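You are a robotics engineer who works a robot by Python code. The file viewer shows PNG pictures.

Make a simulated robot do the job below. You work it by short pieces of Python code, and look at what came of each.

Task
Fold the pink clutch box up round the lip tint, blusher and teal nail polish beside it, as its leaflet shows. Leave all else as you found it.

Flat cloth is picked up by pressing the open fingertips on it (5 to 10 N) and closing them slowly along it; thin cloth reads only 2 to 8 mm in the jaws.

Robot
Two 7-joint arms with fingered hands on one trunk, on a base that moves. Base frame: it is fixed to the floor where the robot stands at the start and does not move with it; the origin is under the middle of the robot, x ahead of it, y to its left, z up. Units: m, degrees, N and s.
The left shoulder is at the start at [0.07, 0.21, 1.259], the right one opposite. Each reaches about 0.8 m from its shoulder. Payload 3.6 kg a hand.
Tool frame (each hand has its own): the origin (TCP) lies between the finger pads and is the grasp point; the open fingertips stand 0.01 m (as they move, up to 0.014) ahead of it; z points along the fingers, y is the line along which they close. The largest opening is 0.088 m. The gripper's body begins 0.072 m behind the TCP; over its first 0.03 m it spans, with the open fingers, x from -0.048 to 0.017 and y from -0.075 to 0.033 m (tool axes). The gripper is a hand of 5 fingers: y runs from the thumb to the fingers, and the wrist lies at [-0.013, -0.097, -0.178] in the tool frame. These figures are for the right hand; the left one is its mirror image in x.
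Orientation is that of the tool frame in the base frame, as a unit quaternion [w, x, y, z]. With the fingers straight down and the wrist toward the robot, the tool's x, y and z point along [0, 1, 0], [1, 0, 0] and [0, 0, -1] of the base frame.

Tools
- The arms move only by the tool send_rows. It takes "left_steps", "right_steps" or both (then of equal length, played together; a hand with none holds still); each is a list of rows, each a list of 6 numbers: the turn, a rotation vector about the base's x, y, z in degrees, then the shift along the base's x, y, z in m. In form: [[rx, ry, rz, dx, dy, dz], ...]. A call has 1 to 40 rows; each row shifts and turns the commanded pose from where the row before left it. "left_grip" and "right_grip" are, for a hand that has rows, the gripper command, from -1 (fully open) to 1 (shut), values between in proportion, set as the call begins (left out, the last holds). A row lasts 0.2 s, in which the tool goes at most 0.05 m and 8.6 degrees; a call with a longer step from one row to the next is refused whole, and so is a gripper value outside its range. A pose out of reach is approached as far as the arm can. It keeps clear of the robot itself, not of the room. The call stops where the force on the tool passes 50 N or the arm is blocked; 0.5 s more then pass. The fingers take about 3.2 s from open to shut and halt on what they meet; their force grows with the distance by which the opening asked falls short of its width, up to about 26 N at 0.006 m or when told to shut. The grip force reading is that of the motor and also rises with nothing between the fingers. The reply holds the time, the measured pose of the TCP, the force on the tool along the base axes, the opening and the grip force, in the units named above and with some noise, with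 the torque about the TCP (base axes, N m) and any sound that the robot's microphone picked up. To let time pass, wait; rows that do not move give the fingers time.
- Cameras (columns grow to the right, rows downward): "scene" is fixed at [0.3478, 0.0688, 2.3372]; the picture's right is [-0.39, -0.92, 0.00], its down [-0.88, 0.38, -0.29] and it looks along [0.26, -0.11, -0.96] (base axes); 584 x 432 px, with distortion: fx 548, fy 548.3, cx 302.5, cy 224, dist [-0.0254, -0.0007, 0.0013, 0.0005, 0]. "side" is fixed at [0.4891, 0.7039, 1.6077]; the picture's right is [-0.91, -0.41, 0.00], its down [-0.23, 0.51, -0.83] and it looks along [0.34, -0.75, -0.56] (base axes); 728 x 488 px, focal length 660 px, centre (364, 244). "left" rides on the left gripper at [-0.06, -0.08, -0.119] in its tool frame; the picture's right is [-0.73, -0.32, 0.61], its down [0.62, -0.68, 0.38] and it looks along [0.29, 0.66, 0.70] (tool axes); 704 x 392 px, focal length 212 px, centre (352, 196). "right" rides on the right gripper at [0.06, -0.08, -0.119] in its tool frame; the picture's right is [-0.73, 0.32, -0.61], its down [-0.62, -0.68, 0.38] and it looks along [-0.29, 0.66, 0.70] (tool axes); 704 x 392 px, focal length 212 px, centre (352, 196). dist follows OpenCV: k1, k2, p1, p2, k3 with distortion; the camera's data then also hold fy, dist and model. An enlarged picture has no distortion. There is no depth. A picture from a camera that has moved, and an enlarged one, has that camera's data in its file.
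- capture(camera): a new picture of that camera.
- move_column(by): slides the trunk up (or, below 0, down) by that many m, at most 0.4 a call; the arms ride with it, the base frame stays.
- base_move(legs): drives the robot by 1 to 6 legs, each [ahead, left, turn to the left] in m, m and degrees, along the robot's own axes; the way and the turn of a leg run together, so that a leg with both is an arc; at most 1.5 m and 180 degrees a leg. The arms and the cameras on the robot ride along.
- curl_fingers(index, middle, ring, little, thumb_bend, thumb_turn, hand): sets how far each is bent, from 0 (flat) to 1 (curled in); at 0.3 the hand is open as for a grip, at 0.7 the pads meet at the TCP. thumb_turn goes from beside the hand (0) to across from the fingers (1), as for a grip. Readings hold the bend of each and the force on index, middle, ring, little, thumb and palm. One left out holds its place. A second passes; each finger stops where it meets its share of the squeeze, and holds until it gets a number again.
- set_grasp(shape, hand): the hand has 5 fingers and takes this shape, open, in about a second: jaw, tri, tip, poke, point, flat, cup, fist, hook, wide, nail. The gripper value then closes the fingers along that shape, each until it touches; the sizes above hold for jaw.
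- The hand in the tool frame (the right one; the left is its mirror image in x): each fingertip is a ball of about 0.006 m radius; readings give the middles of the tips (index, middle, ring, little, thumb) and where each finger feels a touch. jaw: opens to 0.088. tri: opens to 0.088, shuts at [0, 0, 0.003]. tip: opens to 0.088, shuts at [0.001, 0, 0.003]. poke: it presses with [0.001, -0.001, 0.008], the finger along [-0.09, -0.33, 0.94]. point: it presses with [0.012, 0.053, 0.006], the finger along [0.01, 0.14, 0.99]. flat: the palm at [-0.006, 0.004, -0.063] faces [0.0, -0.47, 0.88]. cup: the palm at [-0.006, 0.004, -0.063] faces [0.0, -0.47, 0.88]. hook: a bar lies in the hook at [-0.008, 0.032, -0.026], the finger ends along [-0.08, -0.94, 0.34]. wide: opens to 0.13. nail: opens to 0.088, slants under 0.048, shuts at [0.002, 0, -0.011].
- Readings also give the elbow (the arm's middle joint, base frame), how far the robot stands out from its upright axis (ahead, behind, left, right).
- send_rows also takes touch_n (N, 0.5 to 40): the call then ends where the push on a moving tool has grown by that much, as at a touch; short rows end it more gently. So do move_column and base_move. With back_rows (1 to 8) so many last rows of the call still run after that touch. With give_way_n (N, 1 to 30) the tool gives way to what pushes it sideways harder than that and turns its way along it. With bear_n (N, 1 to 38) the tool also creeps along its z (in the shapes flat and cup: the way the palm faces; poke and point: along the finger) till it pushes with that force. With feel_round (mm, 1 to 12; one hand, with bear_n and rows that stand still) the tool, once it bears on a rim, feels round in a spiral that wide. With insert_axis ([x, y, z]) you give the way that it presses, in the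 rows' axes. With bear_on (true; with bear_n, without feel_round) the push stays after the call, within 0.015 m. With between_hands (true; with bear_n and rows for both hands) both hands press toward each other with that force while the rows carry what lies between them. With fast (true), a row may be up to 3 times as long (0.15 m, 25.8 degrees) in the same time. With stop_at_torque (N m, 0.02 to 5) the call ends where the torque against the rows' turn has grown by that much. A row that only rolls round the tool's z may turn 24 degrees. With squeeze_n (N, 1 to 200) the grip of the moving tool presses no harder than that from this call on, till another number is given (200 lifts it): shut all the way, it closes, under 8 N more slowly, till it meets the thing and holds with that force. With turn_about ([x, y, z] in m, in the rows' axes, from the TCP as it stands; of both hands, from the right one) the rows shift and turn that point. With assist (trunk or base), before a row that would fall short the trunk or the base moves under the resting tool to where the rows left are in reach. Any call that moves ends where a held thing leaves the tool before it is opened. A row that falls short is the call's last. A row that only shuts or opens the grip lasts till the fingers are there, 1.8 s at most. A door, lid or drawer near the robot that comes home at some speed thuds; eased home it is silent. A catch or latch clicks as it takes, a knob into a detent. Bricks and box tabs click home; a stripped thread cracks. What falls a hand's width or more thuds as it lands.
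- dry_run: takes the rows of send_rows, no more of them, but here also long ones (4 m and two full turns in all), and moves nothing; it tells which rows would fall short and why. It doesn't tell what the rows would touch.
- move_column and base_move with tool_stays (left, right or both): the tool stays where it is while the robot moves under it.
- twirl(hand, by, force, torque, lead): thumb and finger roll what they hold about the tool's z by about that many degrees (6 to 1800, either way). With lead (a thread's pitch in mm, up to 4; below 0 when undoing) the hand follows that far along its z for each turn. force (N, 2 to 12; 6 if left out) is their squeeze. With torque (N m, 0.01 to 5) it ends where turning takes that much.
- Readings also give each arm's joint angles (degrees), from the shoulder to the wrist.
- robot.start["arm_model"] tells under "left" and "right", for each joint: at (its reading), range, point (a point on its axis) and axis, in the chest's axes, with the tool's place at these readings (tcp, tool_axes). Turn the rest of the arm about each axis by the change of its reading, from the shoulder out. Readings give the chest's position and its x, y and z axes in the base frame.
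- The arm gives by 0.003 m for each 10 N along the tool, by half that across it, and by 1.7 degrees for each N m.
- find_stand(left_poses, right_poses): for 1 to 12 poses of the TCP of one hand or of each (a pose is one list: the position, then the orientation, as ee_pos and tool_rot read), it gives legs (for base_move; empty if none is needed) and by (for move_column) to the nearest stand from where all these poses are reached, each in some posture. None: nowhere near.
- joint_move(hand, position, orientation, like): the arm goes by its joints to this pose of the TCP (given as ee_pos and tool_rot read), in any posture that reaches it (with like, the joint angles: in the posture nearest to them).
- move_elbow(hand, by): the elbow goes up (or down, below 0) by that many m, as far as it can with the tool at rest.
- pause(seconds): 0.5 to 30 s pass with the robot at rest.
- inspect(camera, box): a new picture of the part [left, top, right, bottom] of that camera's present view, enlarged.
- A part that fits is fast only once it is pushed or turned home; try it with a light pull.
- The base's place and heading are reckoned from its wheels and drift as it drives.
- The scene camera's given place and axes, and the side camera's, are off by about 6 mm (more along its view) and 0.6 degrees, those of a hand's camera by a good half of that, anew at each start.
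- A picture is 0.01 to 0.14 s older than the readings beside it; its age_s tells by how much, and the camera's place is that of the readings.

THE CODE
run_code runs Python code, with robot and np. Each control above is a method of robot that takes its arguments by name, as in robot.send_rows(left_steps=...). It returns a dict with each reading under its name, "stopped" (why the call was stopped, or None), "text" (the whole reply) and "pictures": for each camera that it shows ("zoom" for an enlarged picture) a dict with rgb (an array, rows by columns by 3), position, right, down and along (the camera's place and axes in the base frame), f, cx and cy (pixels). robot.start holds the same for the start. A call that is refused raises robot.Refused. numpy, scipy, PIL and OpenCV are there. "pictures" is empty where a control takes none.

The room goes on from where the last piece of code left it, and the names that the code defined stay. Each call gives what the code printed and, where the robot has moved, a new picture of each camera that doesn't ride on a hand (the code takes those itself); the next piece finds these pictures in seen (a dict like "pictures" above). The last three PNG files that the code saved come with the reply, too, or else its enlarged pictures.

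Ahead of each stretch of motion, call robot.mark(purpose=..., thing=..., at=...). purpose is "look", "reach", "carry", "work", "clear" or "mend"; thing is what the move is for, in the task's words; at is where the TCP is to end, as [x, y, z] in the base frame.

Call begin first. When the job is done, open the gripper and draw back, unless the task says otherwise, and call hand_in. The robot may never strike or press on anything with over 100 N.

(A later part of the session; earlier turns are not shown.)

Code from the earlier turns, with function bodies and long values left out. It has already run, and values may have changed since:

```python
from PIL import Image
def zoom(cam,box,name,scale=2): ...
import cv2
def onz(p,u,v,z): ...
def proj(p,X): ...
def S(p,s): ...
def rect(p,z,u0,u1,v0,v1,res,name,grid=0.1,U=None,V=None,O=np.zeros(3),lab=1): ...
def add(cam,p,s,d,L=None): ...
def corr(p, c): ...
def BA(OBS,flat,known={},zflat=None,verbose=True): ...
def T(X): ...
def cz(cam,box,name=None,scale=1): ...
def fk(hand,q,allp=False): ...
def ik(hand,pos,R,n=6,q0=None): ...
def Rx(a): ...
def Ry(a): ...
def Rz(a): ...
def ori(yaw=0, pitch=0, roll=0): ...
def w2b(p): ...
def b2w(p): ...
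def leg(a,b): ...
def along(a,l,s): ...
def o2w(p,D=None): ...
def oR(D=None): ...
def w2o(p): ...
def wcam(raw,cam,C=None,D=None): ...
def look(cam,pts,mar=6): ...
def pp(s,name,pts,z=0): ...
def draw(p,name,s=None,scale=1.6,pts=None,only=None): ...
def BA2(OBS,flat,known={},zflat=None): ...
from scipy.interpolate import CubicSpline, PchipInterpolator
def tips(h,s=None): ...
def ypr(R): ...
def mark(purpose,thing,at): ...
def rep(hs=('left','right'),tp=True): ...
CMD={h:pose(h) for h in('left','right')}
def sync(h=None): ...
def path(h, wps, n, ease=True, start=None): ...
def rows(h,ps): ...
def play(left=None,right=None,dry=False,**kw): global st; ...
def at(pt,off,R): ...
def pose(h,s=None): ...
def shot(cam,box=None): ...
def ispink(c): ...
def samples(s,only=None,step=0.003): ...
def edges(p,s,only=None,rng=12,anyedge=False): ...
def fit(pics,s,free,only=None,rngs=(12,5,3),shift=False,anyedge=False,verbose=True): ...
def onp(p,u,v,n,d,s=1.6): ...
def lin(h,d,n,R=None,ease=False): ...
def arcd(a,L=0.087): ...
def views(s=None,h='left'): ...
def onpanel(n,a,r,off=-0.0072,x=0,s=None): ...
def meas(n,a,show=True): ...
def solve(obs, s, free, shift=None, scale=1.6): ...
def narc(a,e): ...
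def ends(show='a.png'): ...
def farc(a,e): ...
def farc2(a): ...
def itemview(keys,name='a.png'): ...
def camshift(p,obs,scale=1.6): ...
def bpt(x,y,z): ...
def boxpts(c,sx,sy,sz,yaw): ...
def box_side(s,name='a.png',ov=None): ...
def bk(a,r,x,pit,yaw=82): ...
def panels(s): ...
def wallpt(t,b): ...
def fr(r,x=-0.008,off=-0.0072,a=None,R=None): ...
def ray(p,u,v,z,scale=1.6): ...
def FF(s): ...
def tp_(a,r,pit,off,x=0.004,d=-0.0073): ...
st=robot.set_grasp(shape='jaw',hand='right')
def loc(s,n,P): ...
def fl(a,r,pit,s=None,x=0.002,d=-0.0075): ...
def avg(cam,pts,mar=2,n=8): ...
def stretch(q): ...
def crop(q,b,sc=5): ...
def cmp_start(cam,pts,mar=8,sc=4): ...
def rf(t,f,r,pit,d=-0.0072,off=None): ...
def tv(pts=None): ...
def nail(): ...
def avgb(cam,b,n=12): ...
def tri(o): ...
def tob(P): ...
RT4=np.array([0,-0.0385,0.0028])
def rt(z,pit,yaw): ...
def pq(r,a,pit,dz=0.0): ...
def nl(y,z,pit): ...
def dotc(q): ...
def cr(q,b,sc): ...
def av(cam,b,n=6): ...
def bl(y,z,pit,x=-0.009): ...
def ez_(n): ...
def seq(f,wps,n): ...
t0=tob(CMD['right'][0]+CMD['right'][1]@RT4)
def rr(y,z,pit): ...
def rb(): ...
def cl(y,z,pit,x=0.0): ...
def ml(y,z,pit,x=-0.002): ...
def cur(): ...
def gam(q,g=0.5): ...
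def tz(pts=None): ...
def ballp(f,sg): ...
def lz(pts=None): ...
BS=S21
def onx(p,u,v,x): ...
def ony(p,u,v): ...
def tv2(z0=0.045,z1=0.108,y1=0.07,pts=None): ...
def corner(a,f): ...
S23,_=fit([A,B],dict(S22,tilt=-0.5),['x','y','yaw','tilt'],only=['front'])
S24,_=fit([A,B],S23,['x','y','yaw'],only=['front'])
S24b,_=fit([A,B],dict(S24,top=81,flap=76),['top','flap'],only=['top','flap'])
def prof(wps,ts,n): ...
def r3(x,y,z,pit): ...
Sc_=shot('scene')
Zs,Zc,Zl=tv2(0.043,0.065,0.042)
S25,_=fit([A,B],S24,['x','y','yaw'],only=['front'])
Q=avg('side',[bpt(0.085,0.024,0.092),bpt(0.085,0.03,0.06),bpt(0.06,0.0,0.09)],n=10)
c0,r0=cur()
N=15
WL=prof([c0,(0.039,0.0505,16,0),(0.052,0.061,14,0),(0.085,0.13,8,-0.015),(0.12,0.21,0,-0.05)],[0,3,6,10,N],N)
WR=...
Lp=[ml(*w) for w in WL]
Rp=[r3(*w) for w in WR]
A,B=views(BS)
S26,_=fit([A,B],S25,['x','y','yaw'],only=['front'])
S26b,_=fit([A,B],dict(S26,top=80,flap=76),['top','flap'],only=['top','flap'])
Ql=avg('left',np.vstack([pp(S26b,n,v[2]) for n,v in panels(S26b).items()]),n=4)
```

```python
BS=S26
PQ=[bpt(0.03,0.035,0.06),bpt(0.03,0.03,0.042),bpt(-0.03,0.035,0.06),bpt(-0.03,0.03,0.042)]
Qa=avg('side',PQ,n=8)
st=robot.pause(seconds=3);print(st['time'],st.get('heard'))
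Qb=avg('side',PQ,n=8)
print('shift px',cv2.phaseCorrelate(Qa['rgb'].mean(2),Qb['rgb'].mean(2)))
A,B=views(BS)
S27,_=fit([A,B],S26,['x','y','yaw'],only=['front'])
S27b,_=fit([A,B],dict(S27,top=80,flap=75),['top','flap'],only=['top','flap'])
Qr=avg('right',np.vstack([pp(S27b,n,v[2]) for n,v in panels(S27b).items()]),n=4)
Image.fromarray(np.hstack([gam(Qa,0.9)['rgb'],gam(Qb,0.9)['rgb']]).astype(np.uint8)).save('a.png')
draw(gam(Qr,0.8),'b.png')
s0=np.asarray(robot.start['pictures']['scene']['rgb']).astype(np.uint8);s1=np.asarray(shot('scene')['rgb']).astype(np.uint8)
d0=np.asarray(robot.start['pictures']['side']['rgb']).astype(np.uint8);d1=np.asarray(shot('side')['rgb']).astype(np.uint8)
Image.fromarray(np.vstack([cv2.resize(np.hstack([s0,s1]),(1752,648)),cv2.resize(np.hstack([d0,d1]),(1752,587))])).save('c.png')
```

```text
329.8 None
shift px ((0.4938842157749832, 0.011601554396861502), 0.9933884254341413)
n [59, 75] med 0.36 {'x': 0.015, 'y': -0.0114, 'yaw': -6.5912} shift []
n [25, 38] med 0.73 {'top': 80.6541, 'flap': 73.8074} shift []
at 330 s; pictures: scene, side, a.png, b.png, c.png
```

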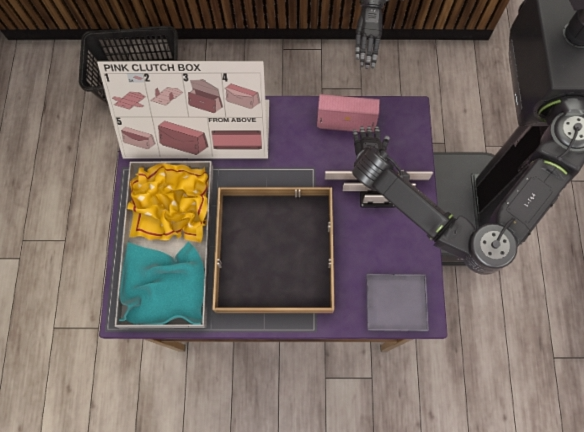

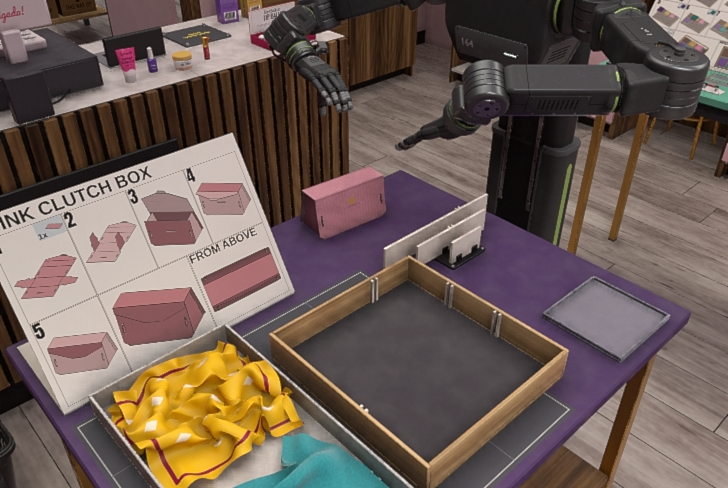

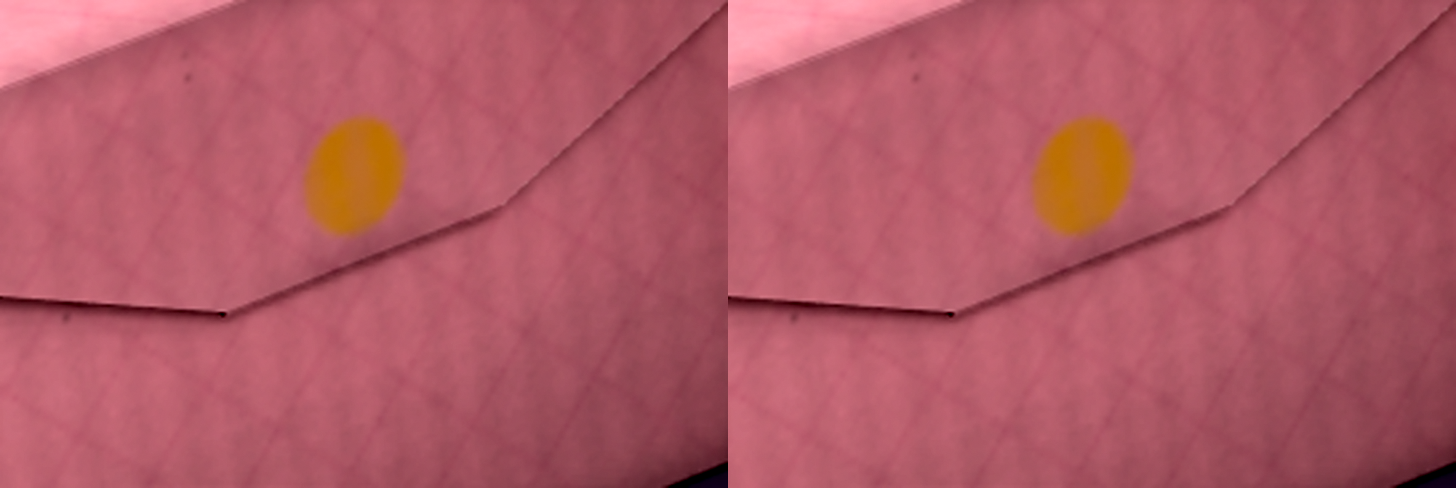

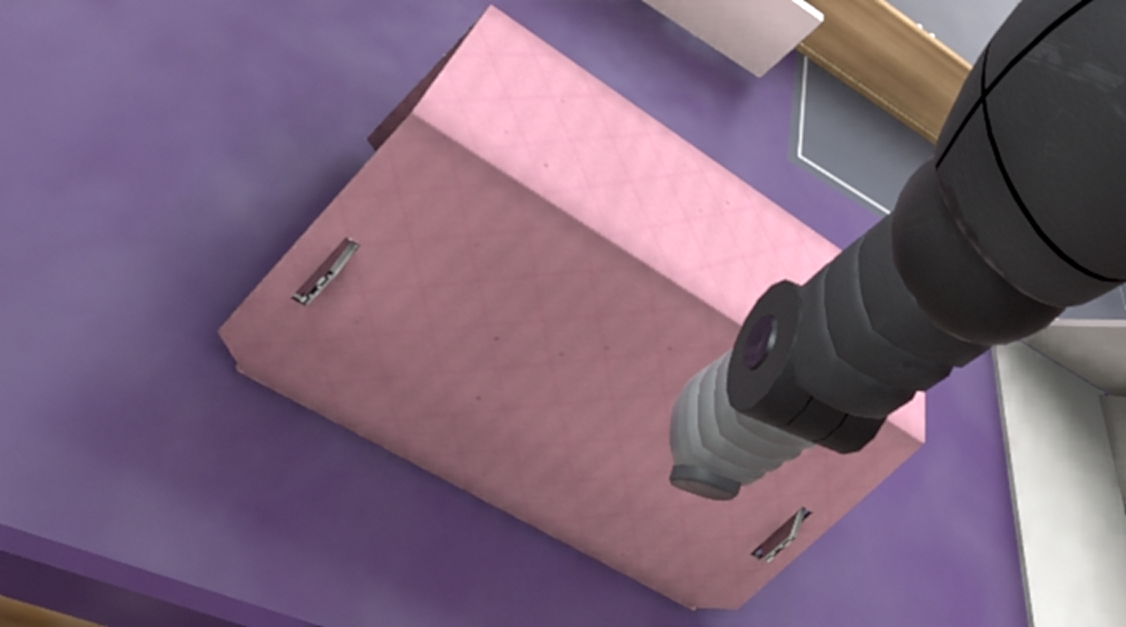

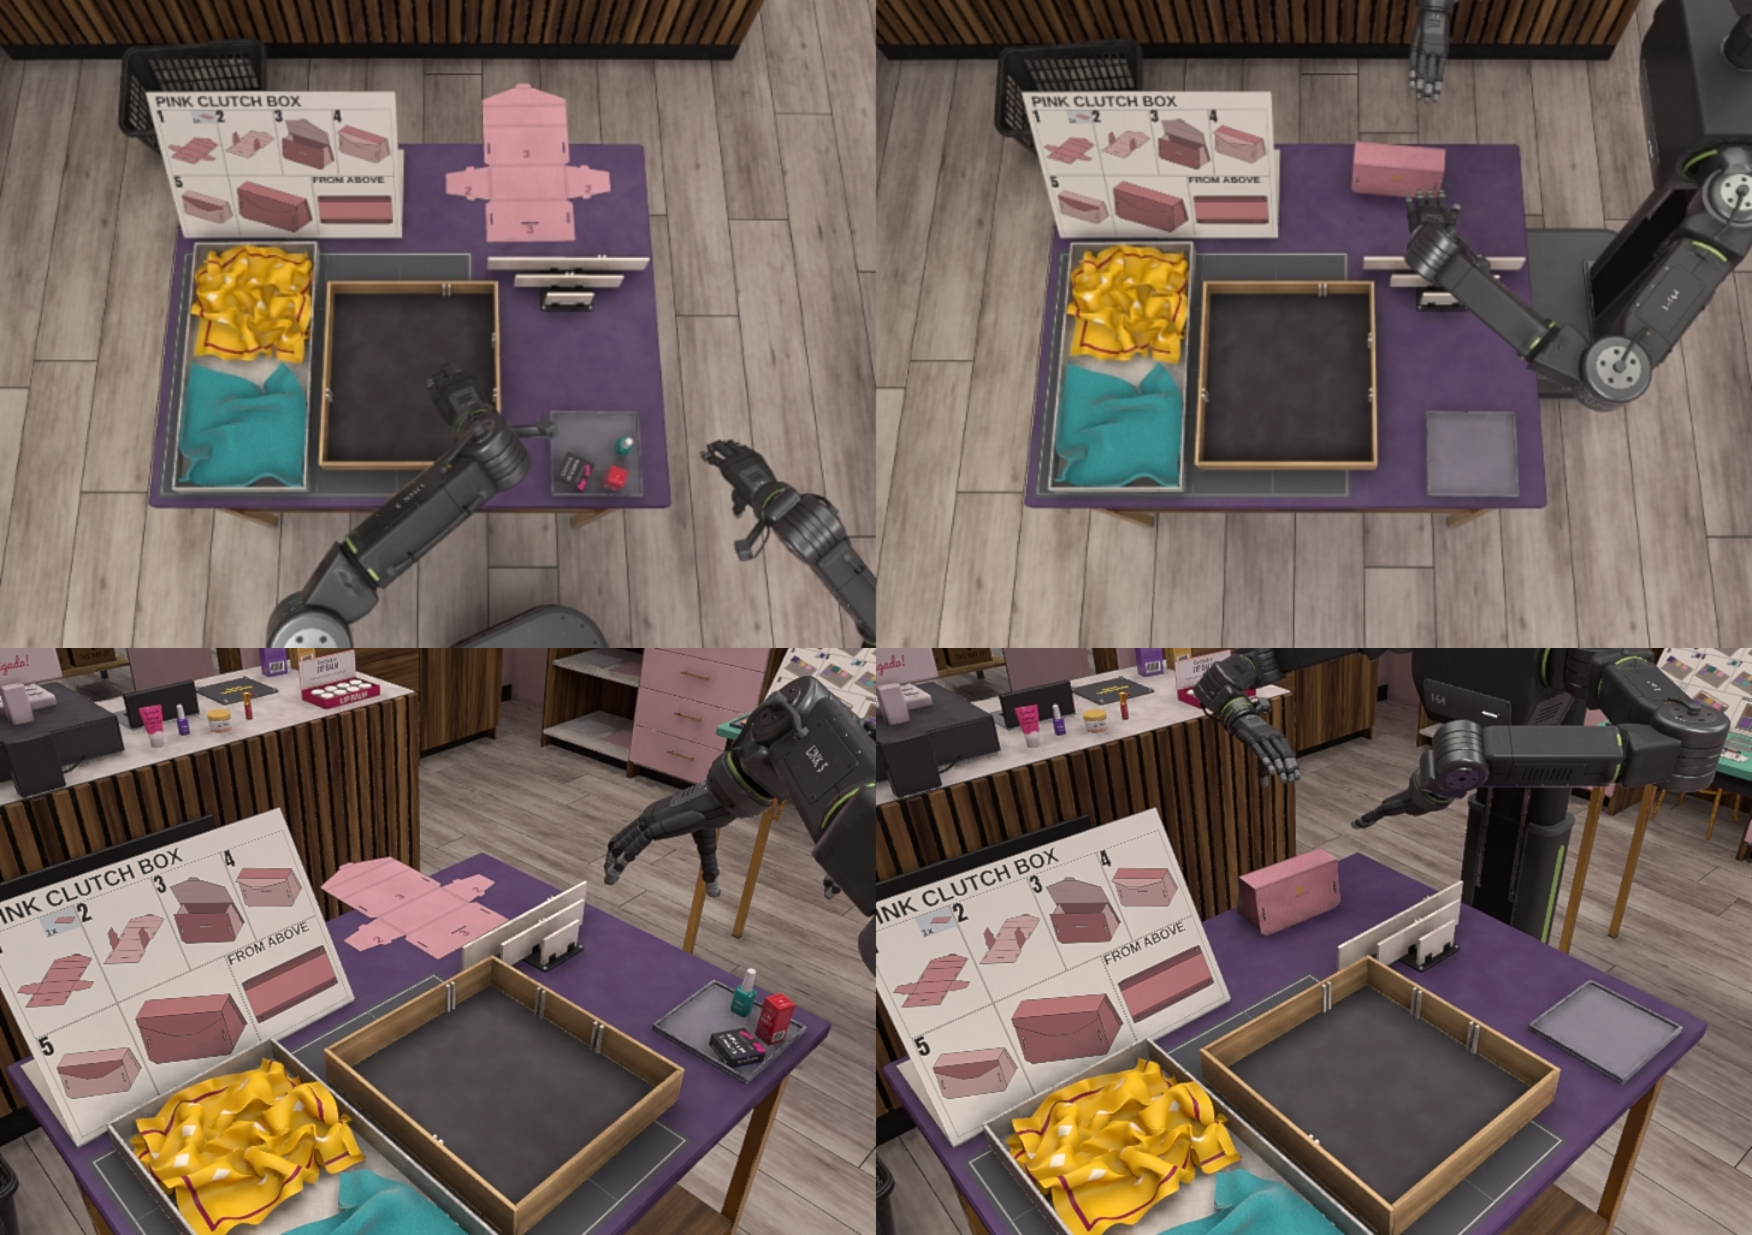

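Request:
hand_in()

```text
Handed in.
```

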